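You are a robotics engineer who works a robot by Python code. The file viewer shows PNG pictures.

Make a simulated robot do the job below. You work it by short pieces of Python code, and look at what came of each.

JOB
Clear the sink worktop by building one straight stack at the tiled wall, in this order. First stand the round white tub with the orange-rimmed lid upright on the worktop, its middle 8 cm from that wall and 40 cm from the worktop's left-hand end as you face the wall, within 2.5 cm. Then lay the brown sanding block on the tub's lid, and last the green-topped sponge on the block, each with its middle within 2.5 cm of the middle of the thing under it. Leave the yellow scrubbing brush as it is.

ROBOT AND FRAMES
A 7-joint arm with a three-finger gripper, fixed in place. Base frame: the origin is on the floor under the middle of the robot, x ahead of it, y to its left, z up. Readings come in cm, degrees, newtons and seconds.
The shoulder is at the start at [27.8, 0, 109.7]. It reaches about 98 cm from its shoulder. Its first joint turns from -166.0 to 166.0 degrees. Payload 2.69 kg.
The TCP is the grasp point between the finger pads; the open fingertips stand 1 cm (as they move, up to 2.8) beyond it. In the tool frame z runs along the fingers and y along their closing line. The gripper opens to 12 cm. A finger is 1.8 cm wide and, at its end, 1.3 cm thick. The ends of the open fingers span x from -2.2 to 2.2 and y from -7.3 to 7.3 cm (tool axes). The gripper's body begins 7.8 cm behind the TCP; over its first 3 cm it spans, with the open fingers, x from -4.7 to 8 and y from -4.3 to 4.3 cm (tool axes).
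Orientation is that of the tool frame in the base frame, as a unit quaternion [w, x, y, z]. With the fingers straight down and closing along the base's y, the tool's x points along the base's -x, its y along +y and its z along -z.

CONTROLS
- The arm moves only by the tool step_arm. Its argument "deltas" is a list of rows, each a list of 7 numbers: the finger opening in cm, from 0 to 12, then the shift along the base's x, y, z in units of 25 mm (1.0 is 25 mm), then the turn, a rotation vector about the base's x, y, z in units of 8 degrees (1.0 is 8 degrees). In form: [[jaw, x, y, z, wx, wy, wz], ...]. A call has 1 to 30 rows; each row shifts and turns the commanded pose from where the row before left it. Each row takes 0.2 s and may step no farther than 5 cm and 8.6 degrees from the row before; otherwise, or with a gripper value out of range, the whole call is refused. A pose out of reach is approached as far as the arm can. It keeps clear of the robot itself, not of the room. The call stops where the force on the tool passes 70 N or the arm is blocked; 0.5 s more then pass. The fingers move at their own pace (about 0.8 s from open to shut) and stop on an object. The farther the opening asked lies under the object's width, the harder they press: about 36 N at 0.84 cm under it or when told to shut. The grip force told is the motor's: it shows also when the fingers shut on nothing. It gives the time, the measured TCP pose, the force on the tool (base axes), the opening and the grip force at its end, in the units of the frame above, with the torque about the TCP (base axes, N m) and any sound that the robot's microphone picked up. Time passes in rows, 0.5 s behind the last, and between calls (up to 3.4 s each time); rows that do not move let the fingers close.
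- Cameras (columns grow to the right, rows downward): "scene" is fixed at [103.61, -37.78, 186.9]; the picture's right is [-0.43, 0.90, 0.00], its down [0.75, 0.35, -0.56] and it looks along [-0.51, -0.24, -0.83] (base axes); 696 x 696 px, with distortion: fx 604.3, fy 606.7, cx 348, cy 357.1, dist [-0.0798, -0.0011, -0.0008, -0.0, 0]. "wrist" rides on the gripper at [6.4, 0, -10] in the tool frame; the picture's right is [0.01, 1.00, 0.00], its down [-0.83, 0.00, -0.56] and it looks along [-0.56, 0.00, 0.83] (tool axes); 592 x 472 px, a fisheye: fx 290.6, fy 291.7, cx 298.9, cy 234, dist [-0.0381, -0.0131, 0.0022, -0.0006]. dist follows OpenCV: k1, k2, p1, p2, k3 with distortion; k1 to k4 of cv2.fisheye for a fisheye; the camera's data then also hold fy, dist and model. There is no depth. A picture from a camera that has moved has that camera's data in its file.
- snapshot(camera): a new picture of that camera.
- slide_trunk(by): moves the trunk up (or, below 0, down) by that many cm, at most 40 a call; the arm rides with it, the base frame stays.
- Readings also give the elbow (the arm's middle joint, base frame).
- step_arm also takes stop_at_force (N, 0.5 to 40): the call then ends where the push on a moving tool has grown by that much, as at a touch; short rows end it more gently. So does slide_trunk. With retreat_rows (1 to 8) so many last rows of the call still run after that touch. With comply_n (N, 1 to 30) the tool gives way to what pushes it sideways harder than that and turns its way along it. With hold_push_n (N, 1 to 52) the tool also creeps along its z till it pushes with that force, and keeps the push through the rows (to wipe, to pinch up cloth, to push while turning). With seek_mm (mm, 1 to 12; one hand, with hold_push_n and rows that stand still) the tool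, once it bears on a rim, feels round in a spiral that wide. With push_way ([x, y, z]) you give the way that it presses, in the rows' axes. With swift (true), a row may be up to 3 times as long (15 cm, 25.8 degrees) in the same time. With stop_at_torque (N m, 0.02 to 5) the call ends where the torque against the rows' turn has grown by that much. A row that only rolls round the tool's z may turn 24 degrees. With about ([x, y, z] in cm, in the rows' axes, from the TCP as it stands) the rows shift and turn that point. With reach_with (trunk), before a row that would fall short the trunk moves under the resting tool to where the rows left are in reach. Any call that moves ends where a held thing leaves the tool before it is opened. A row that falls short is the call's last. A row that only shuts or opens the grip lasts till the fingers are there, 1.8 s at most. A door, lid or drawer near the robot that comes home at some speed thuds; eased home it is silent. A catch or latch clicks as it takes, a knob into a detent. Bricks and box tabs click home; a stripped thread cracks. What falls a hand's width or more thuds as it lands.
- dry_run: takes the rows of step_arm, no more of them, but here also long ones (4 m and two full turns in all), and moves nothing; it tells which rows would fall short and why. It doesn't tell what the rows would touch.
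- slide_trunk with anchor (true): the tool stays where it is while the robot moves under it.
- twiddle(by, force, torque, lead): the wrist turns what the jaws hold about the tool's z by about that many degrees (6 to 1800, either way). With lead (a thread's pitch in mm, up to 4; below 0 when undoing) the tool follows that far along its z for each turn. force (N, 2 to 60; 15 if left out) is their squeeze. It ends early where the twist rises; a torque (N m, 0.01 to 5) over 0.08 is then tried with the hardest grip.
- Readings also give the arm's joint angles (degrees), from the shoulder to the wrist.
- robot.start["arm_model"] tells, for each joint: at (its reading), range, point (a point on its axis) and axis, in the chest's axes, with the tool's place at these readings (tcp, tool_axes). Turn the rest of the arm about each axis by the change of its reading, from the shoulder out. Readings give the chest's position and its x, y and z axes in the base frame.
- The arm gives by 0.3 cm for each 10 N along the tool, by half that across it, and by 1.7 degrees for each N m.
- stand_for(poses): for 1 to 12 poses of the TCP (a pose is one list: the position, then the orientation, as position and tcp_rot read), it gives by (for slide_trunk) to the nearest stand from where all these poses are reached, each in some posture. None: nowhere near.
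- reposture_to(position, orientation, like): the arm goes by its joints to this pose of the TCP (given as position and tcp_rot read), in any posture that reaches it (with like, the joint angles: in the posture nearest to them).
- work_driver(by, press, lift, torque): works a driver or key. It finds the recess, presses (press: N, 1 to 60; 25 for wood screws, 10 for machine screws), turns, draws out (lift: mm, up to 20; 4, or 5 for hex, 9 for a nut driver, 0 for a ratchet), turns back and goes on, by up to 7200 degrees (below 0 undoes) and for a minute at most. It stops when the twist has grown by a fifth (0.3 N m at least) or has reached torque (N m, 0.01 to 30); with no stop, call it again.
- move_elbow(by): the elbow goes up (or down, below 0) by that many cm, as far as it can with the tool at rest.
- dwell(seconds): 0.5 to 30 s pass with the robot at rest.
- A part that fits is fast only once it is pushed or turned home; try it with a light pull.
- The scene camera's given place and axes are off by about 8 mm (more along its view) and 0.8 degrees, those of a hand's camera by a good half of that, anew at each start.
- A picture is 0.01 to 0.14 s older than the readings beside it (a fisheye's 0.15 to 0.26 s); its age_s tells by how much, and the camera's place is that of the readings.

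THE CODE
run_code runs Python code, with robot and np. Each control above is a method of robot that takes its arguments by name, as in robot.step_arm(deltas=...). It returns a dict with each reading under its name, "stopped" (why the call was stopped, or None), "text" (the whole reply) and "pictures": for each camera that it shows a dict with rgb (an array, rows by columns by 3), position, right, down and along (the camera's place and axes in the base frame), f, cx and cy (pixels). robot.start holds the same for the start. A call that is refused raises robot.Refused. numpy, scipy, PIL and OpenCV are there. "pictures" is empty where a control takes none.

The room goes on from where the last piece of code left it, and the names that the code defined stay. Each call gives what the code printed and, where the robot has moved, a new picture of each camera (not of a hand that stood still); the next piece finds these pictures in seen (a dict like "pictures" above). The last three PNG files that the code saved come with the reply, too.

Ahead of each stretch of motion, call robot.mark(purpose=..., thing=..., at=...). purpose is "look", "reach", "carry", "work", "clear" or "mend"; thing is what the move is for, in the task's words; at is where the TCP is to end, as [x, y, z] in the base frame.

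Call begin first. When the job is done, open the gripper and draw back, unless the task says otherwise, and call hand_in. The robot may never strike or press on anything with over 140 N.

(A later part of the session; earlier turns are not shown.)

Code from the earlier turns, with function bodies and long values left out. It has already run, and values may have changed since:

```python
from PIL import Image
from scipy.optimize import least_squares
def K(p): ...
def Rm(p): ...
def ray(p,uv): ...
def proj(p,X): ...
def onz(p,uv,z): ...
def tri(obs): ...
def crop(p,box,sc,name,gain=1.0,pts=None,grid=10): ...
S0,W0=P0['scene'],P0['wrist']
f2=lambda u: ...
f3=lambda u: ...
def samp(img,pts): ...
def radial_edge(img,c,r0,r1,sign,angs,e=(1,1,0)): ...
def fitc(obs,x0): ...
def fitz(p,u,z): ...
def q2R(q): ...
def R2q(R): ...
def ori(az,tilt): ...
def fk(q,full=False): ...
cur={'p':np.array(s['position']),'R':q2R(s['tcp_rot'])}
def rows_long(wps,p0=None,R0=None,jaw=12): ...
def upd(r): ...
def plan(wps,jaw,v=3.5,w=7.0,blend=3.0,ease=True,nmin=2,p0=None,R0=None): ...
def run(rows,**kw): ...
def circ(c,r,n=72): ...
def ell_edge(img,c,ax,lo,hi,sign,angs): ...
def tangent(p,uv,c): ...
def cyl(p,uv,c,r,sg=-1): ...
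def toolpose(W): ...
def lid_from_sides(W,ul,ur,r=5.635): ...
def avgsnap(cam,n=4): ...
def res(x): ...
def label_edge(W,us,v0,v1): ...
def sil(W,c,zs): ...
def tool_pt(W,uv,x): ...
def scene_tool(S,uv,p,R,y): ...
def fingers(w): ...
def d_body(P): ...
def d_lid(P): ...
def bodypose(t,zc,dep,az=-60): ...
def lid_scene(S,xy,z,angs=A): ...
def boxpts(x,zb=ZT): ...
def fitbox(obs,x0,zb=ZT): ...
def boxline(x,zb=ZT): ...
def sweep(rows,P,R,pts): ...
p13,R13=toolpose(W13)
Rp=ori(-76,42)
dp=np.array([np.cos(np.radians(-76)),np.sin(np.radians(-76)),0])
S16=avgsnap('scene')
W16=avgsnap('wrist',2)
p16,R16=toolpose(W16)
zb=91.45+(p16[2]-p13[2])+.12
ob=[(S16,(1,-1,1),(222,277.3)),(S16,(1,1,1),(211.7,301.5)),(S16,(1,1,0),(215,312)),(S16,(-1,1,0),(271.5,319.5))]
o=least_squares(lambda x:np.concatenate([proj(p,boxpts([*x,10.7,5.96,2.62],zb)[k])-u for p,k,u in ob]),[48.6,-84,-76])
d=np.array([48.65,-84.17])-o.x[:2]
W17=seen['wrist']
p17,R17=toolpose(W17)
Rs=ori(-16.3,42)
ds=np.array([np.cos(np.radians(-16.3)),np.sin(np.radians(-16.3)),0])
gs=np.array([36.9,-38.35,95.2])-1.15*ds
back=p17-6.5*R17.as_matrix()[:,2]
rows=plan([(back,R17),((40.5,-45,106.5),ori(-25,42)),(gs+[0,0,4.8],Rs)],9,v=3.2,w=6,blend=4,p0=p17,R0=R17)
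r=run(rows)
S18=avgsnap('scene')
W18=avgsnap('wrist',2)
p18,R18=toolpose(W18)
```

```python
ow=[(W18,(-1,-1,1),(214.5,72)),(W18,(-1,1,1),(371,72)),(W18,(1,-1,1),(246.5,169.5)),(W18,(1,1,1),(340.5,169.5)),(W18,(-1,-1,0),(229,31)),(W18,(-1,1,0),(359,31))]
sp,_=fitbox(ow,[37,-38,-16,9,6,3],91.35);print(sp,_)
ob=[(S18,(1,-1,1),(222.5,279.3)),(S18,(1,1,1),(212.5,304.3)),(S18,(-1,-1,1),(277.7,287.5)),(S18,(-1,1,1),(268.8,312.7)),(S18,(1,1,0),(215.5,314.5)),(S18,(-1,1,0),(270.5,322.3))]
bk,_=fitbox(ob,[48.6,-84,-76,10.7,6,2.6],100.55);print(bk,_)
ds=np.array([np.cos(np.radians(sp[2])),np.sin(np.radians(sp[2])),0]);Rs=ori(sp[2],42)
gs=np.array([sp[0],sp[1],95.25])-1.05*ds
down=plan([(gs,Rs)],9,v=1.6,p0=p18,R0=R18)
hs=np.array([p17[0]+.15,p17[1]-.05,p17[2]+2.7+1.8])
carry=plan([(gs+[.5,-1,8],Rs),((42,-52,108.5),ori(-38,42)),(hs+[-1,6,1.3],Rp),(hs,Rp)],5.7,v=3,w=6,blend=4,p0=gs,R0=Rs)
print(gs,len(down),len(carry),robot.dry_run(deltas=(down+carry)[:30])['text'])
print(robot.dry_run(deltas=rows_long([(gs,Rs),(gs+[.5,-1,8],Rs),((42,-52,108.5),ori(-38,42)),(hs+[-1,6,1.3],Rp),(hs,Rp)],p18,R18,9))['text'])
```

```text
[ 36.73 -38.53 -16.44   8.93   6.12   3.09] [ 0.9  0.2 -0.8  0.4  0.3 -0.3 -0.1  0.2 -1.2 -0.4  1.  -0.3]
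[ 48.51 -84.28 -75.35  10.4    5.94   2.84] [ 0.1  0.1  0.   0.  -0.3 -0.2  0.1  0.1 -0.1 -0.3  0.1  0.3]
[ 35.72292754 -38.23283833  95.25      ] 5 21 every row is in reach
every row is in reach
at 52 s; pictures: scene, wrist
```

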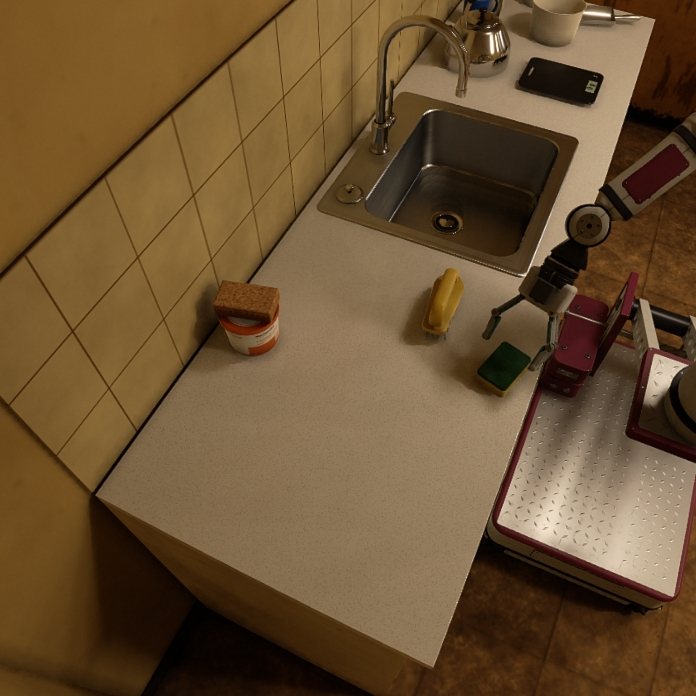

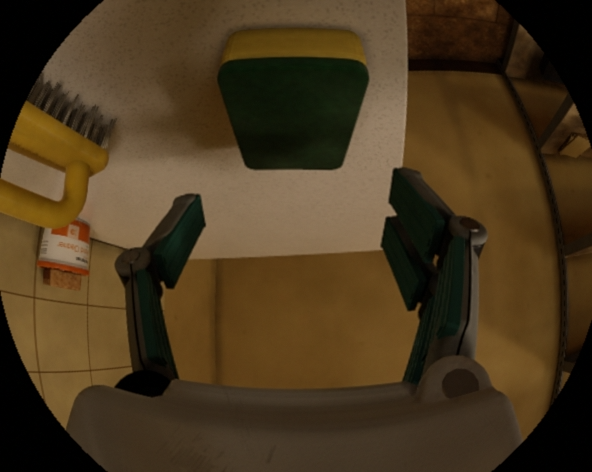

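```python
robot.mark(purpose='reach',thing='green-topped sponge',at=[float(x) for x in gs])
r=run(down)
W19=avgsnap('wrist',1);p19,R19=toolpose(W19);print(p19-gs)
def green_mask(S):
    a=S['rgb'].astype(float);return (a[:,:,1]>1.3*a[:,:,0])&(a[:,:,1]>1.5*a[:,:,2])
u=proj(W19,np.array([[sp[0]+k*ds[0]-j*ds[1],sp[1]+k*ds[1]+j*ds[0],94.4] for k in(-3.5,0,2.5) for j in(-2.3,2.3)])).round().astype(int)
ok=green_mask(W19)[u[:,1],u[:,0]];print(ok)
if np.linalg.norm(p19-gs)<.6 and ok.sum()>=5:
    r=run([[5.75,0,0,0,0,0,0]]*2)
```

```text
t: 53.3
position: [35.99, -37.99, 95.3]
tcp_rot: [0.354, 0.133, 0.924, -0.054]
contact_force: [-0.5, -0.2, 0.8]
torque: [0.02, 0.0, 0.01]
opening: 9.01
gripper_force: 0.2
joint angles: [157.7, 47.3, 69.2, 137.4, -6.8, 15.0, -76.7]
elbow: [1.57, -14.75, 135.49]
joints allow a turn about the tool's z of: [320.0, -160.0]
trunk travel left (down, up): [-39.4, 19.2]
chest position: [27.88, -0.01, 109.62]
chest axes: [[1.0, 0.0, -0.0004], [0.0, 1.0, 0.0005], [0.0004, -0.0005, 1.0]]
[ 0.10861253  0.07486187 -0.01654654]
[False False False False False False]
at 53 s; pictures: scene, wrist
```

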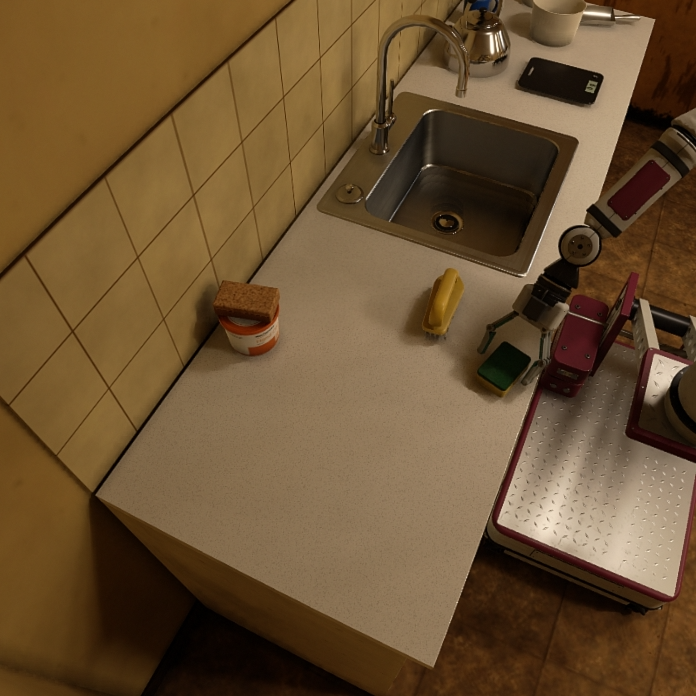

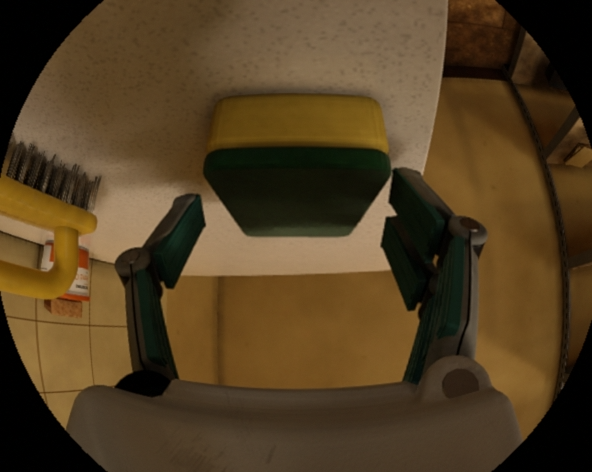

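```python
r=run([[5.75,0,0,0,0,0,0]]*2)
if r['gripper_force']>5:
    robot.mark(purpose='carry',thing='green-topped sponge',at=[float(hs[0]),float(hs[1]),107.2])
    r=run(plan([(cur['p']+[.6,-1,7.5],cur['R'])],5.75,v=2.5))
```

```text
t: 54.3
position: [36.04, -38.0, 95.25]
tcp_rot: [0.355, 0.132, 0.924, -0.052]
contact_force: [-0.1, 0.5, 1.8]
mean force: [-0.11, 0.06, 0.85]
torque: [0.01, 0.0, 0.0]
opening: 5.76
gripper_force: 2.6
joint angles: [157.7, 47.2, 69.4, 137.3, -6.7, 15.2, -76.6]
elbow: [1.59, -14.7, 135.17]
joints allow a turn about the tool's z of: [320.0, -160.0]
trunk travel left (down, up): [-39.4, 19.2]
chest position: [27.88, -0.01, 109.62]
chest axes: [[1.0, 0.0, -0.0003], [0.0, 1.0, 0.0004], [0.0003, -0.0004, 1.0]]
at 54 s; pictures: scene, wrist
```

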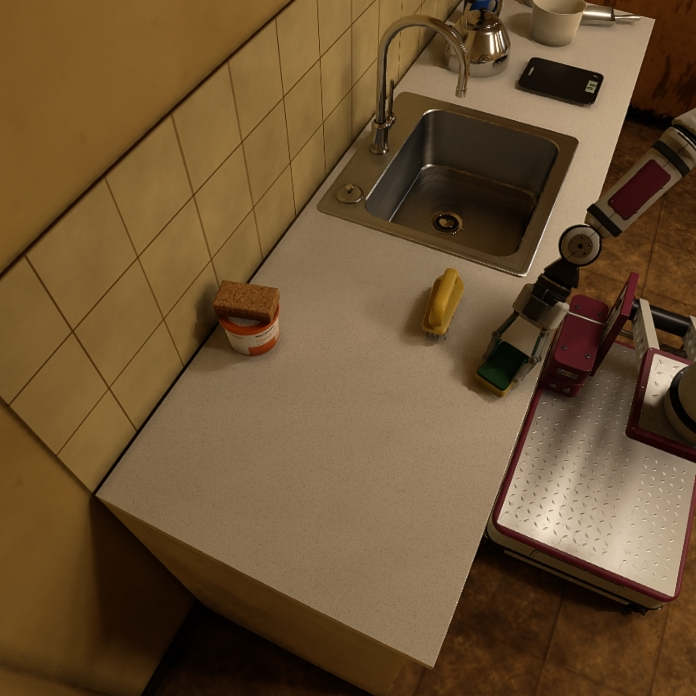

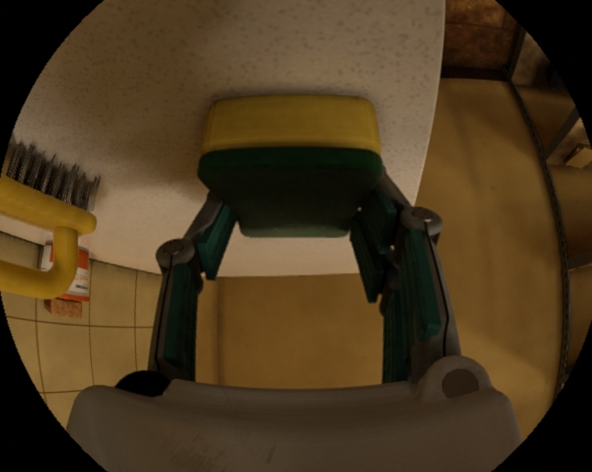

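```python
robot.mark(purpose='carry',thing='green-topped sponge',at=[float(hs[0]),float(hs[1]),107.2])
r=run([[5.35,0,0,0,0,0,0]]+plan([(cur['p']+[.6,-1,7.5],cur['R'])],5.35,v=2.5))
```

```text
t: 56.4
position: [36.47, -39.13, 102.69]
tcp_rot: [0.354, 0.133, 0.924, -0.053]
contact_force: [0.6, -1.0, 0.3]
torque: [0.0, -0.04, 0.0]
opening: 5.34
gripper_force: 3.3
joint angles: [163.9, 39.1, 80.0, 133.2, 3.9, 25.5, -78.4]
elbow: [4.57, -10.83, 139.67]
joints allow a turn about the tool's z of: [300.0, -90.0]
trunk travel left (down, up): [-39.4, 19.2]
chest position: [27.87, -0.01, 109.65]
chest axes: [[1.0, 0.0, -0.0004], [0.0, 1.0, 0.0004], [0.0004, -0.0004, 1.0]]
at 56 s; pictures: scene, wrist
```

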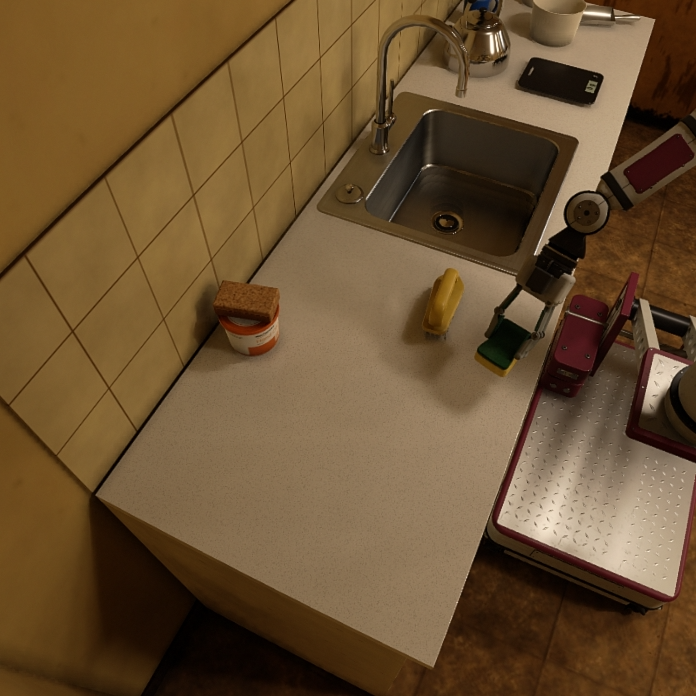

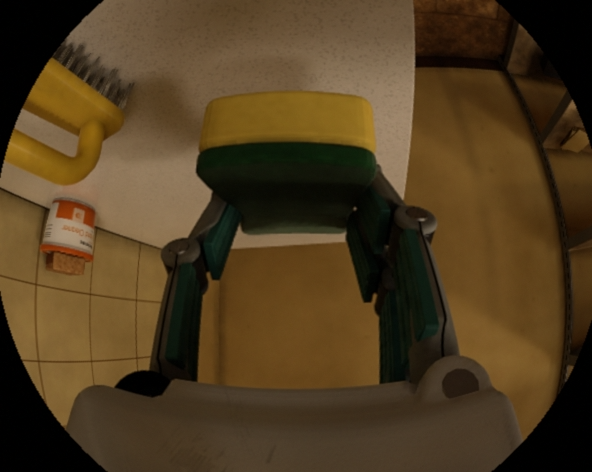

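```python
W20=seen['wrist'];p20,R20=toolpose(W20)
hs=np.array([p17[0]+.15,p17[1]-.05,109.1])
rows=plan([((42,-50,108.5),ori(-35,42)),(hs+[-1,6,1.4],Rp),(hs,Rp)],5.35,v=2.8,w=5,blend=4,p0=p20,R0=R20)
t=robot.dry_run(deltas=rows)['text'];print(len(rows),t);assert 'every row' in t
robot.mark(purpose='carry',thing='green-topped sponge',at=[float(hs[0]),float(hs[1]),107.3])
r=run(rows)
S21=avgsnap('scene');W21=avgsnap('wrist',2);p21,R21=toolpose(W21);print(p21)
crop(S21,(195,235,335,365),9,'a.png',1.8)
crop(W21,(150,0,450,260),4,'b.png',1.8)
```

```text
20 every row is in reach
t: 61.0
position: [49.0, -84.42, 109.06]
tcp_rot: [0.282, 0.575, 0.736, -0.22]
contact_force: [-0.3, -0.1, -1.0]
torque: [0.01, 0.0, -0.03]
opening: 5.34
gripper_force: 3.2
joint angles: [75.9, 61.2, -0.1, 32.6, 0.0, 44.3, 0.2]
elbow: [36.7, -35.19, 125.28]
joints allow a turn about the tool's z of: [180.0, -180.0]
trunk travel left (down, up): [-39.4, 19.2]
chest position: [27.93, -0.2, 109.55]
chest axes: [[1.0, 0.0, -0.0007], [0.0, 1.0, 0.0013], [0.0007, -0.0013, 1.0]]
[ 48.78349106 -84.32580509 109.12223417]
at 61 s; pictures: scene, wrist, a.png, b.png
```

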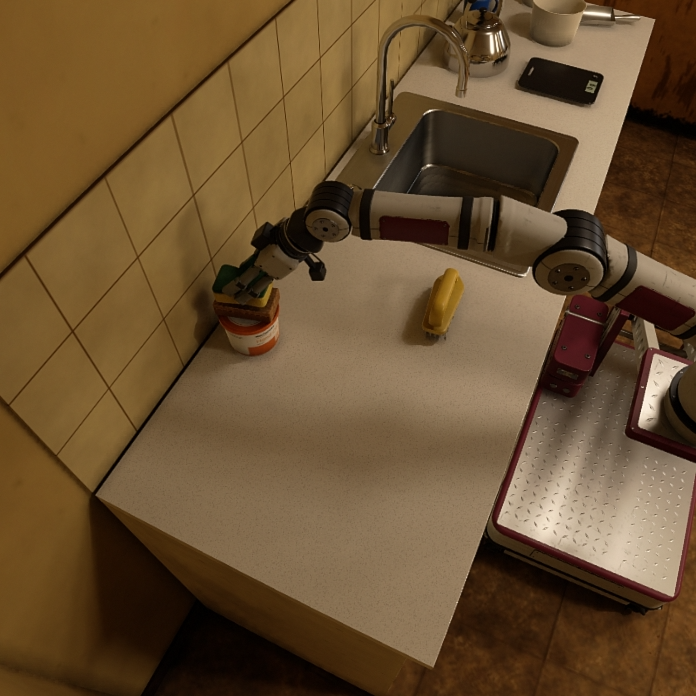

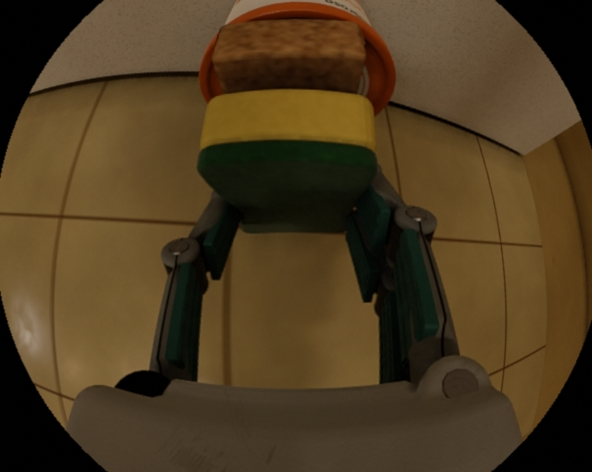

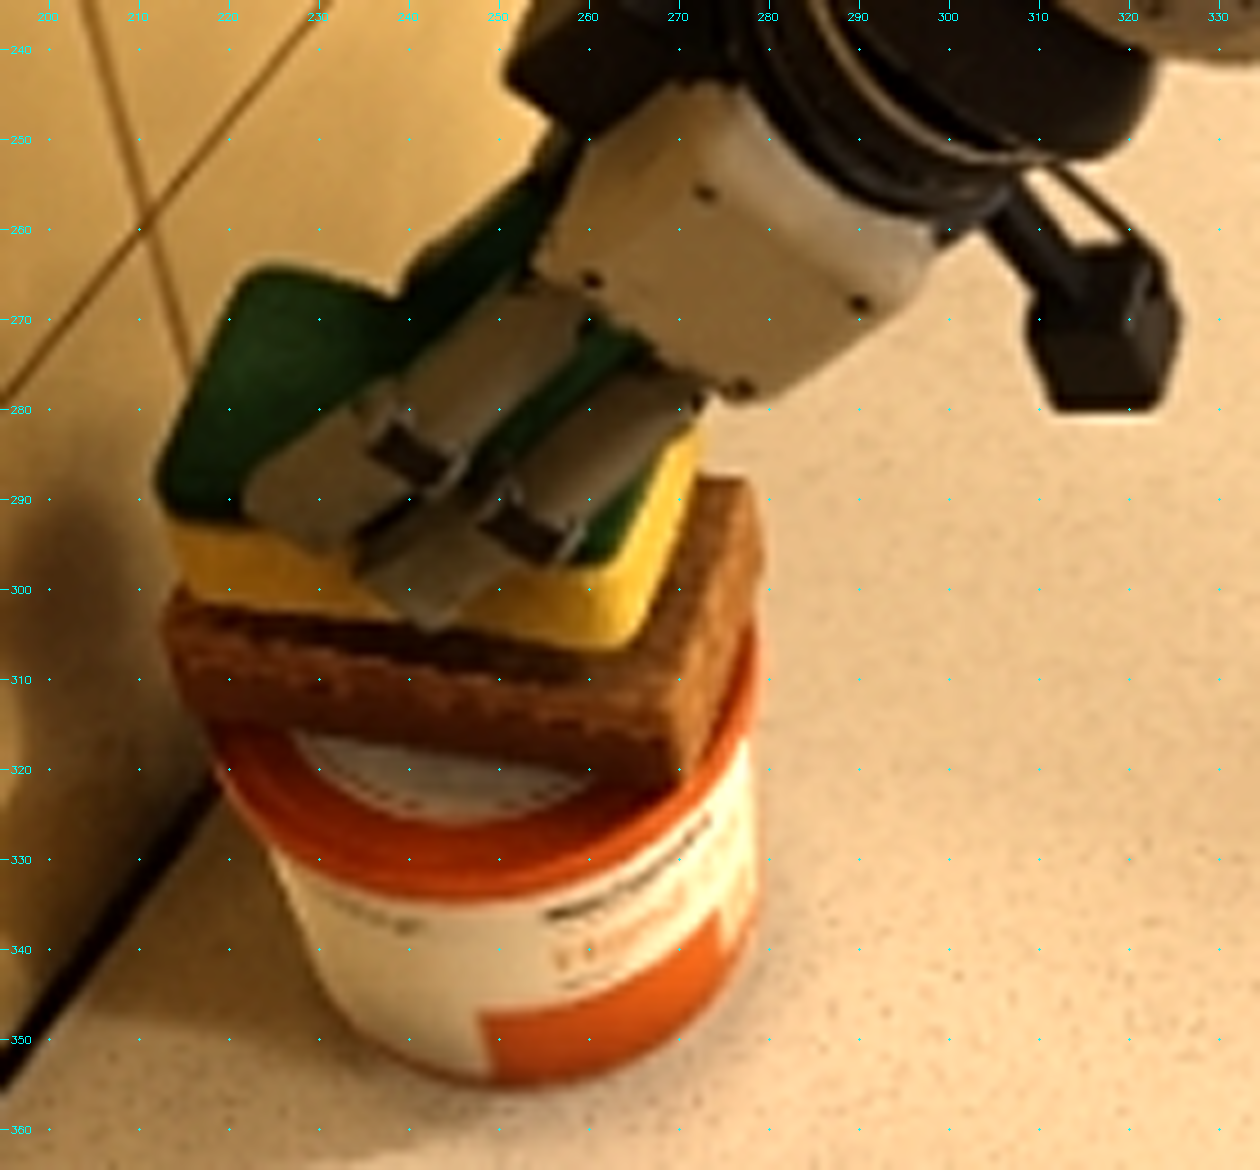

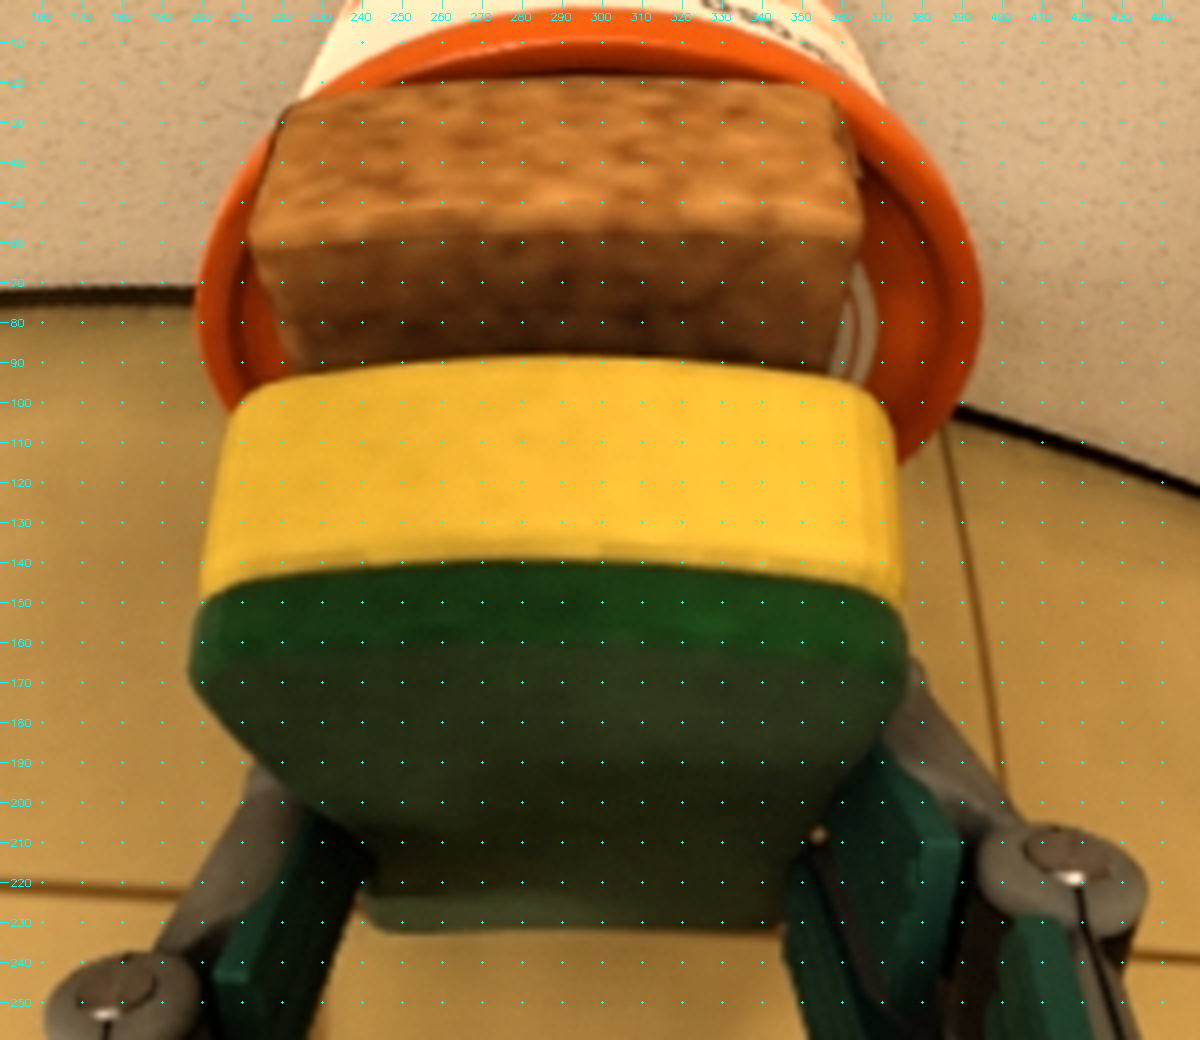

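```python
ob=[(S21,(1,-1,1),(221.5,263)),(S21,(1,1,1),(210.5,289.5)),(S21,(1,1,0),(215,301.5)),(S21,(-1,1,0),(265,307.5))]
o=least_squares(lambda x:np.concatenate([proj(p,boxpts([*x,9.1,6.1,3.1],104.9)[k])-u for p,k,u in ob]),[48.6,-84,-76]);print(o.x,o.fun.round(1))
d=bk[:2]-o.x[:2];print(d);d=np.clip(d,-.3,.3)*.7
robot.mark(purpose='carry',thing='green-topped sponge',at=[float(p21[0]+d[0]),float(p21[1]+d[1]),107.5])
r=run([[5.35,d[0]/7.5,d[1]/7.5,-.35/2.5,0,0,0]]*3+[[5.35,0,0,-.14/2.5,0,0,0]]*4,stop_at_force=3)
S22=avgsnap('scene');W22=avgsnap('wrist',2);p22,R22=toolpose(W22);print(p22)
crop(S22,(195,235,335,365),9,'a.png',1.8)
```

```text
[ 48.66581385 -84.1793302  -74.06167206] [-0.2  0.4  0.8  0.  -0.4 -0.4 -0.2  0.1]
[-0.15581385 -0.1006698 ]
t: 63.2
position: [48.94, -84.57, 107.75]
tcp_rot: [0.283, 0.575, 0.735, -0.221]
contact_force: [-0.3, 0.2, 1.8]
torque: [-0.02, -0.02, 0.0]
opening: 5.34
gripper_force: 3.2
joint angles: [75.9, 61.4, -0.1, 34.6, 0.1, 42.0, 0.1]
elbow: [36.35, -35.12, 125.17]
joints allow a turn about the tool's z of: [180.0, -190.0]
trunk travel left (down, up): [-39.4, 19.2]
chest position: [27.92, -0.19, 109.55]
chest axes: [[1.0, 0.0, -0.0007], [0.0, 1.0, 0.0012], [0.0007, -0.0012, 1.0]]
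stopped in row 7: the force on the tool changed by as much as was asked; the commanded pose now lies on the row's line, as far along as the tool got
[ 48.78039828 -84.44364718 107.70246076]
at 63 s; pictures: scene, wrist, a.png
```

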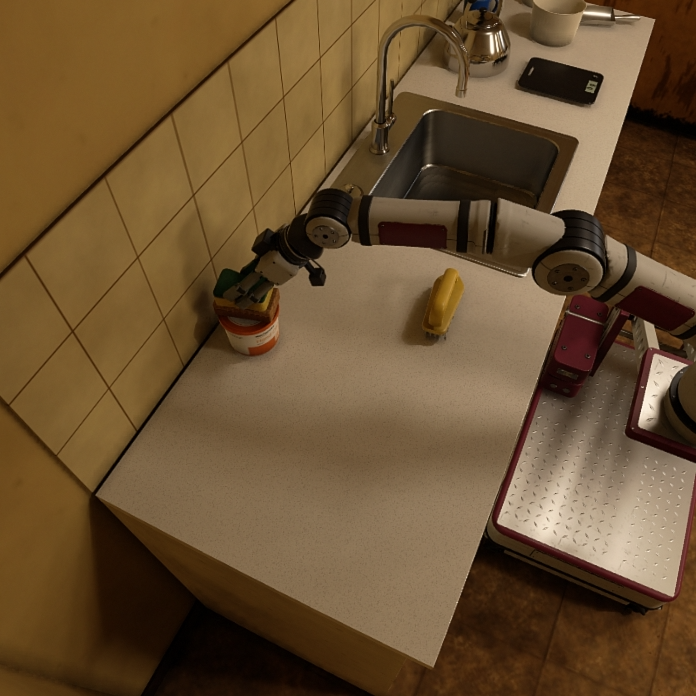

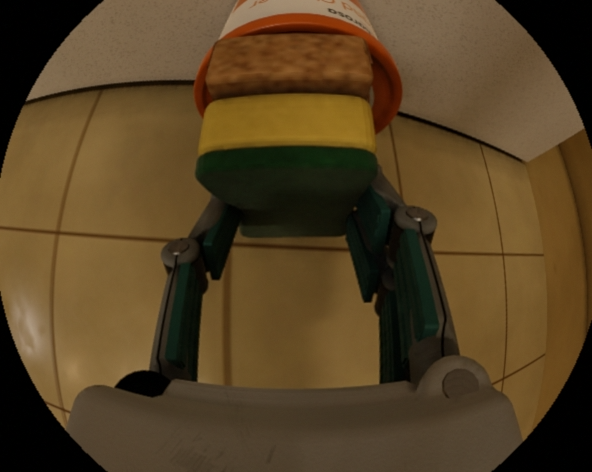

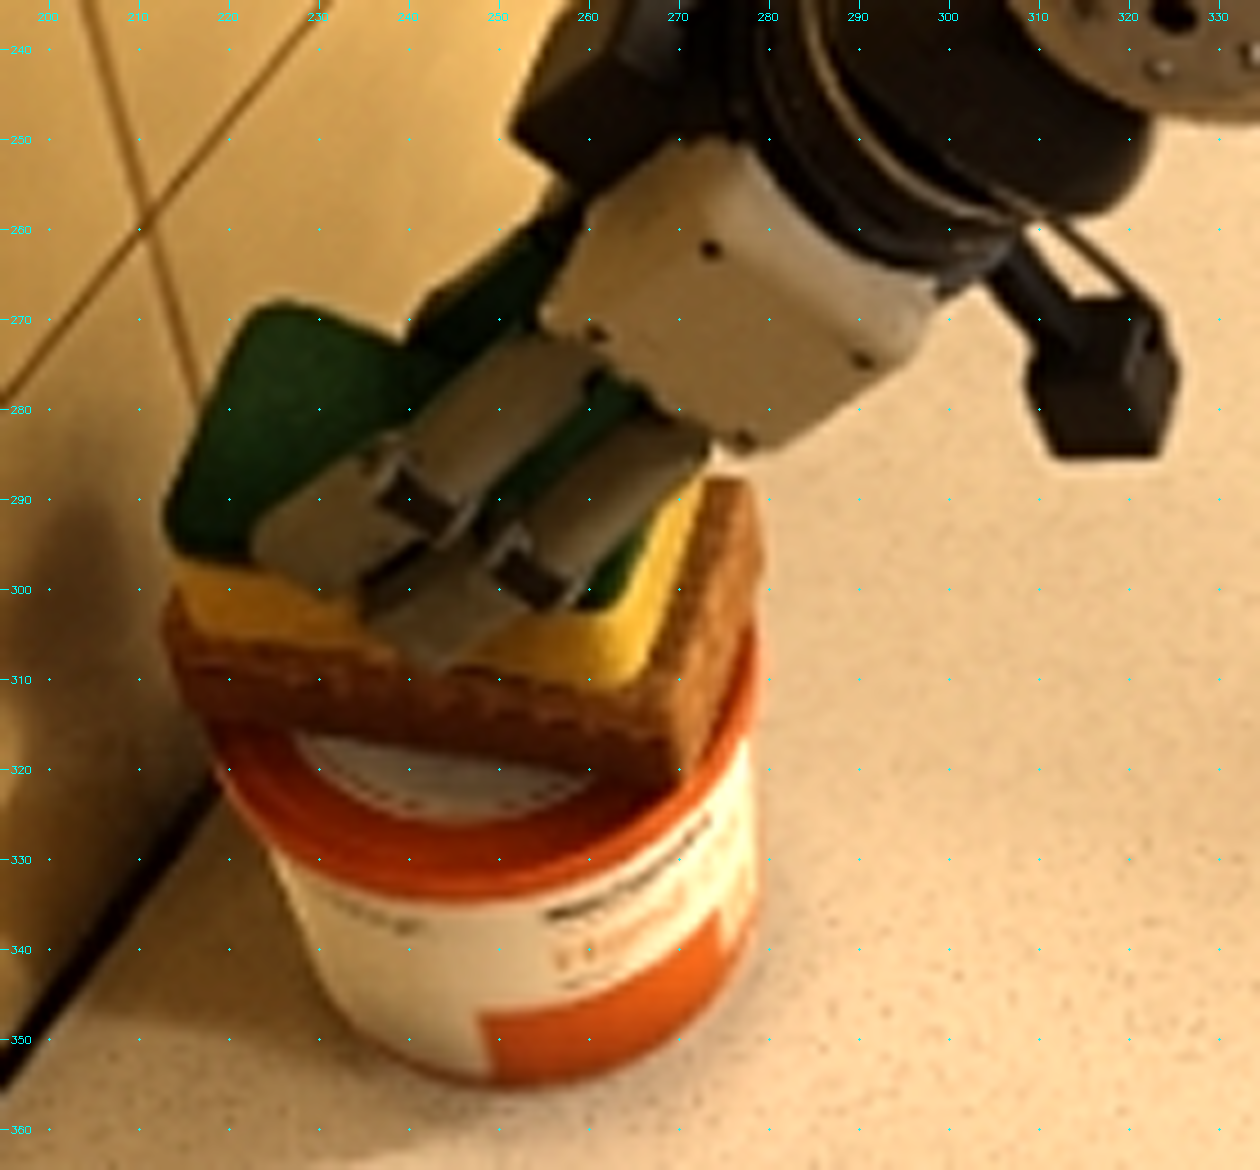

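```python
back=p22-7*R22.as_matrix()[:,2];end=back-12*dp+[0,0,2]
rows=plan([(back,R22),(end,R22)],9,v=2.8,blend=3,p0=p22,R0=R22)
t=robot.dry_run(deltas=rows)['text'];print(t);assert 'every row' in t
robot.mark(purpose='clear',thing='green-topped sponge',at=[float(x) for x in end])
r=run([[9,0,0,0,0,0,0]]+rows)
S23=avgsnap('scene');W23=avgsnap('wrist',2)
crop(S23,(195,250,305,365),10,'a.png',1.7)
crop(W23,(220,60,380,220),6,'b.png',1.7)
df=np.abs(S23['rgb'].astype(float)-S0['rgb']*np.median(S23['rgb']/(S0['rgb']+1e-3))).sum(2)
Image.fromarray(np.clip(df*2,0,255).astype(np.uint8)).save('c.png')
```

```text
every row is in reach
t: 66.7
position: [44.79, -68.28, 114.83]
tcp_rot: [0.283, 0.575, 0.736, -0.22]
contact_force: [-0.7, 0.6, -0.2]
torque: [0.0, 0.0, 0.01]
opening: 8.94
gripper_force: 0.0
joint angles: [75.6, 26.8, -0.7, 86.9, 0.7, 24.3, -0.5]
elbow: [32.85, -20.4, 143.16]
joints allow a turn about the tool's z of: [220.0, -220.0]
trunk travel left (down, up): [-39.4, 19.2]
chest position: [27.92, -0.15, 109.55]
chest axes: [[1.0, 0.0, -0.0006], [0.0, 1.0, 0.0008], [0.0006, -0.0008, 1.0]]
at 67 s; pictures: scene, wrist, a.png, b.png, c.png
```

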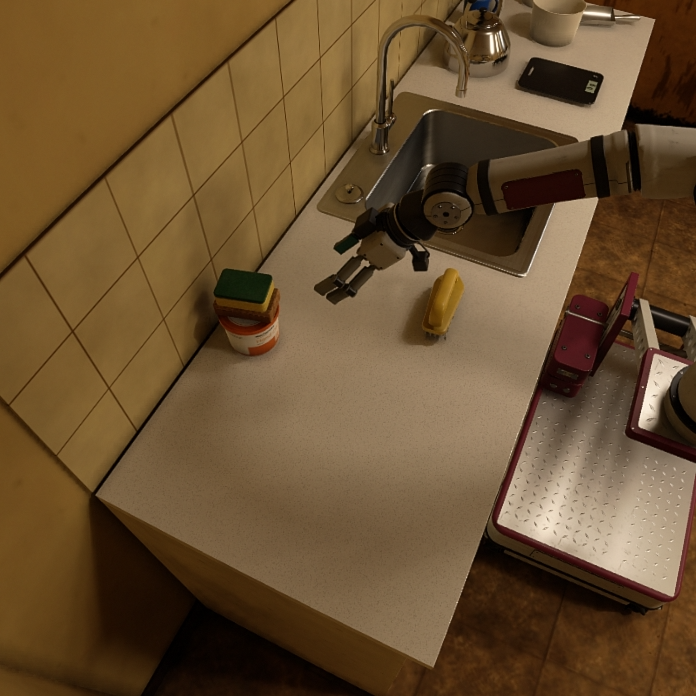

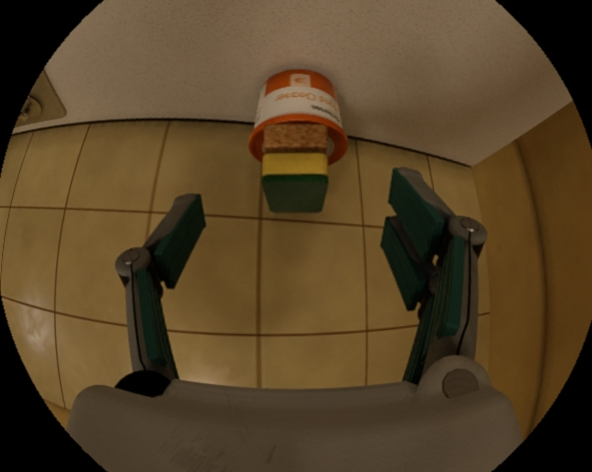

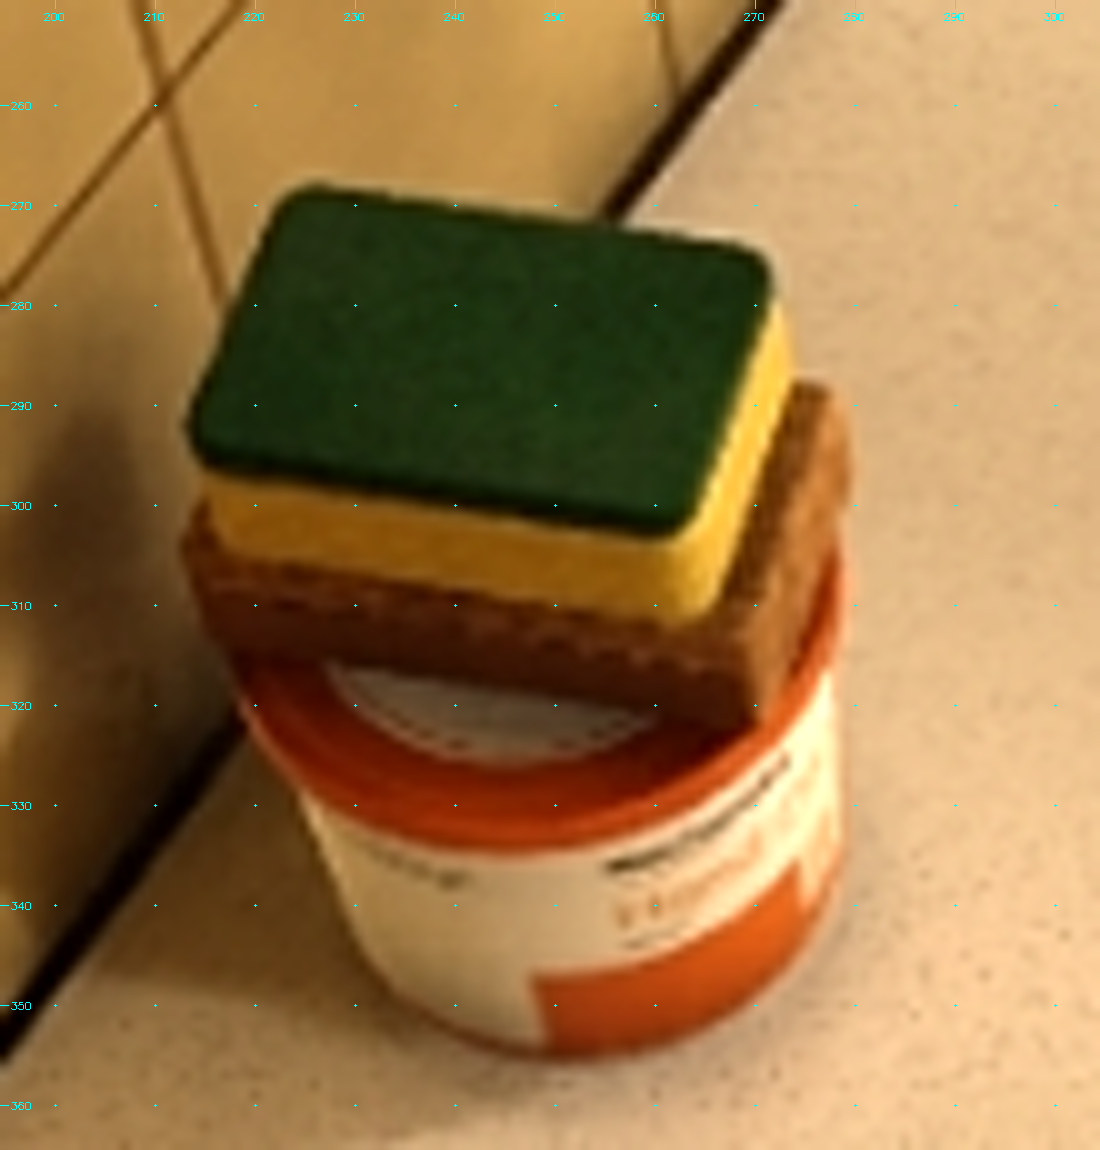

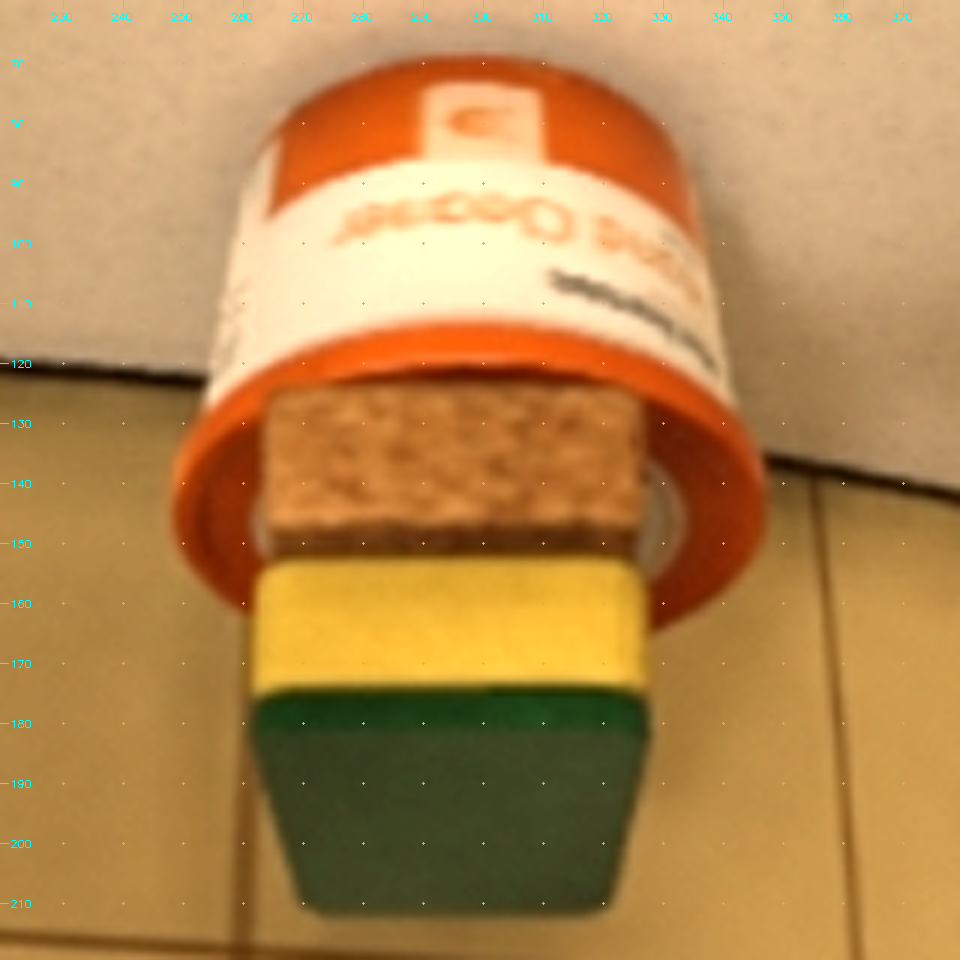

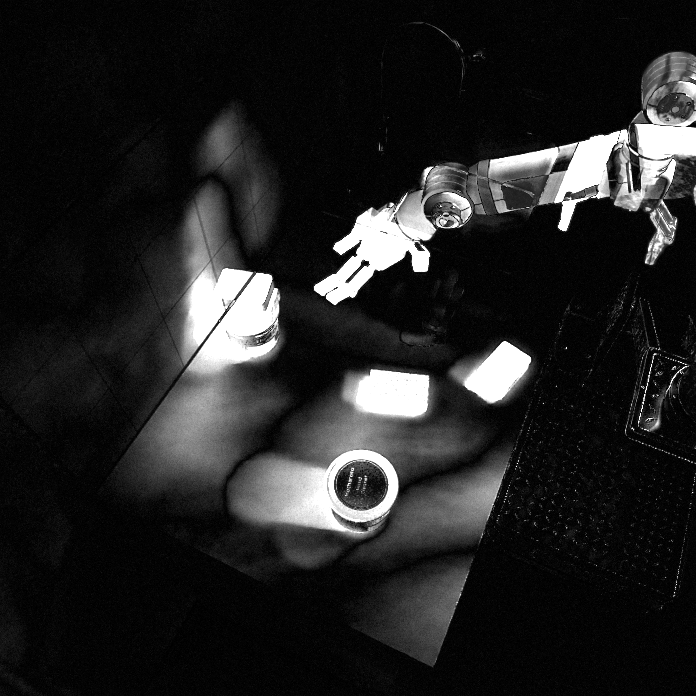

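```python
c=lid_from_sides(W23,(248,145),(347.7,144));print('lid (wrist)',c)
print('back edge (wrist)',onz(W23,np.array([(230,120),(370,138.5),(471.5,167)]),91.7).round(1))
print('tile joint',tri([(S23,(163.5,319)),(W23,(362.5,226))]),tri([(S23,(211,259)),(W23,(261,218.5))]))
print('sponge top',tri([(S23,(242.5,284.3)),(W23,(295,198))]),'block',bk[:2],'tub',[48.65,-84.17])
```

```text
lid (wrist) [ 48.61501983 -84.83771329 100.80166526]
back edge (wrist) [[ 40.2 -93.2  91.7]
 [ 62.7 -92.7  91.7]
 [ 88.  -93.1  91.7]]
tile joint (array([ 60.44002781, -92.93940905, 106.45614566]), [np.float64(0.40868569330534393), np.float64(0.4086856933053697)]) (array([ 45.81261877, -92.56244985, 106.81700026]), [np.float64(0.1695983965713431), np.float64(0.16959839657133843)])
sponge top (array([ 48.42877098, -84.36729144, 106.80993764]), [np.float64(0.2915479472698424), np.float64(0.2915479472698279)]) block [ 48.51 -84.28] tub [48.65, -84.17]
at 67 s; pictures: none, as the robot has not moved
```

Request:
hand_in()

```text
Handed in.
```

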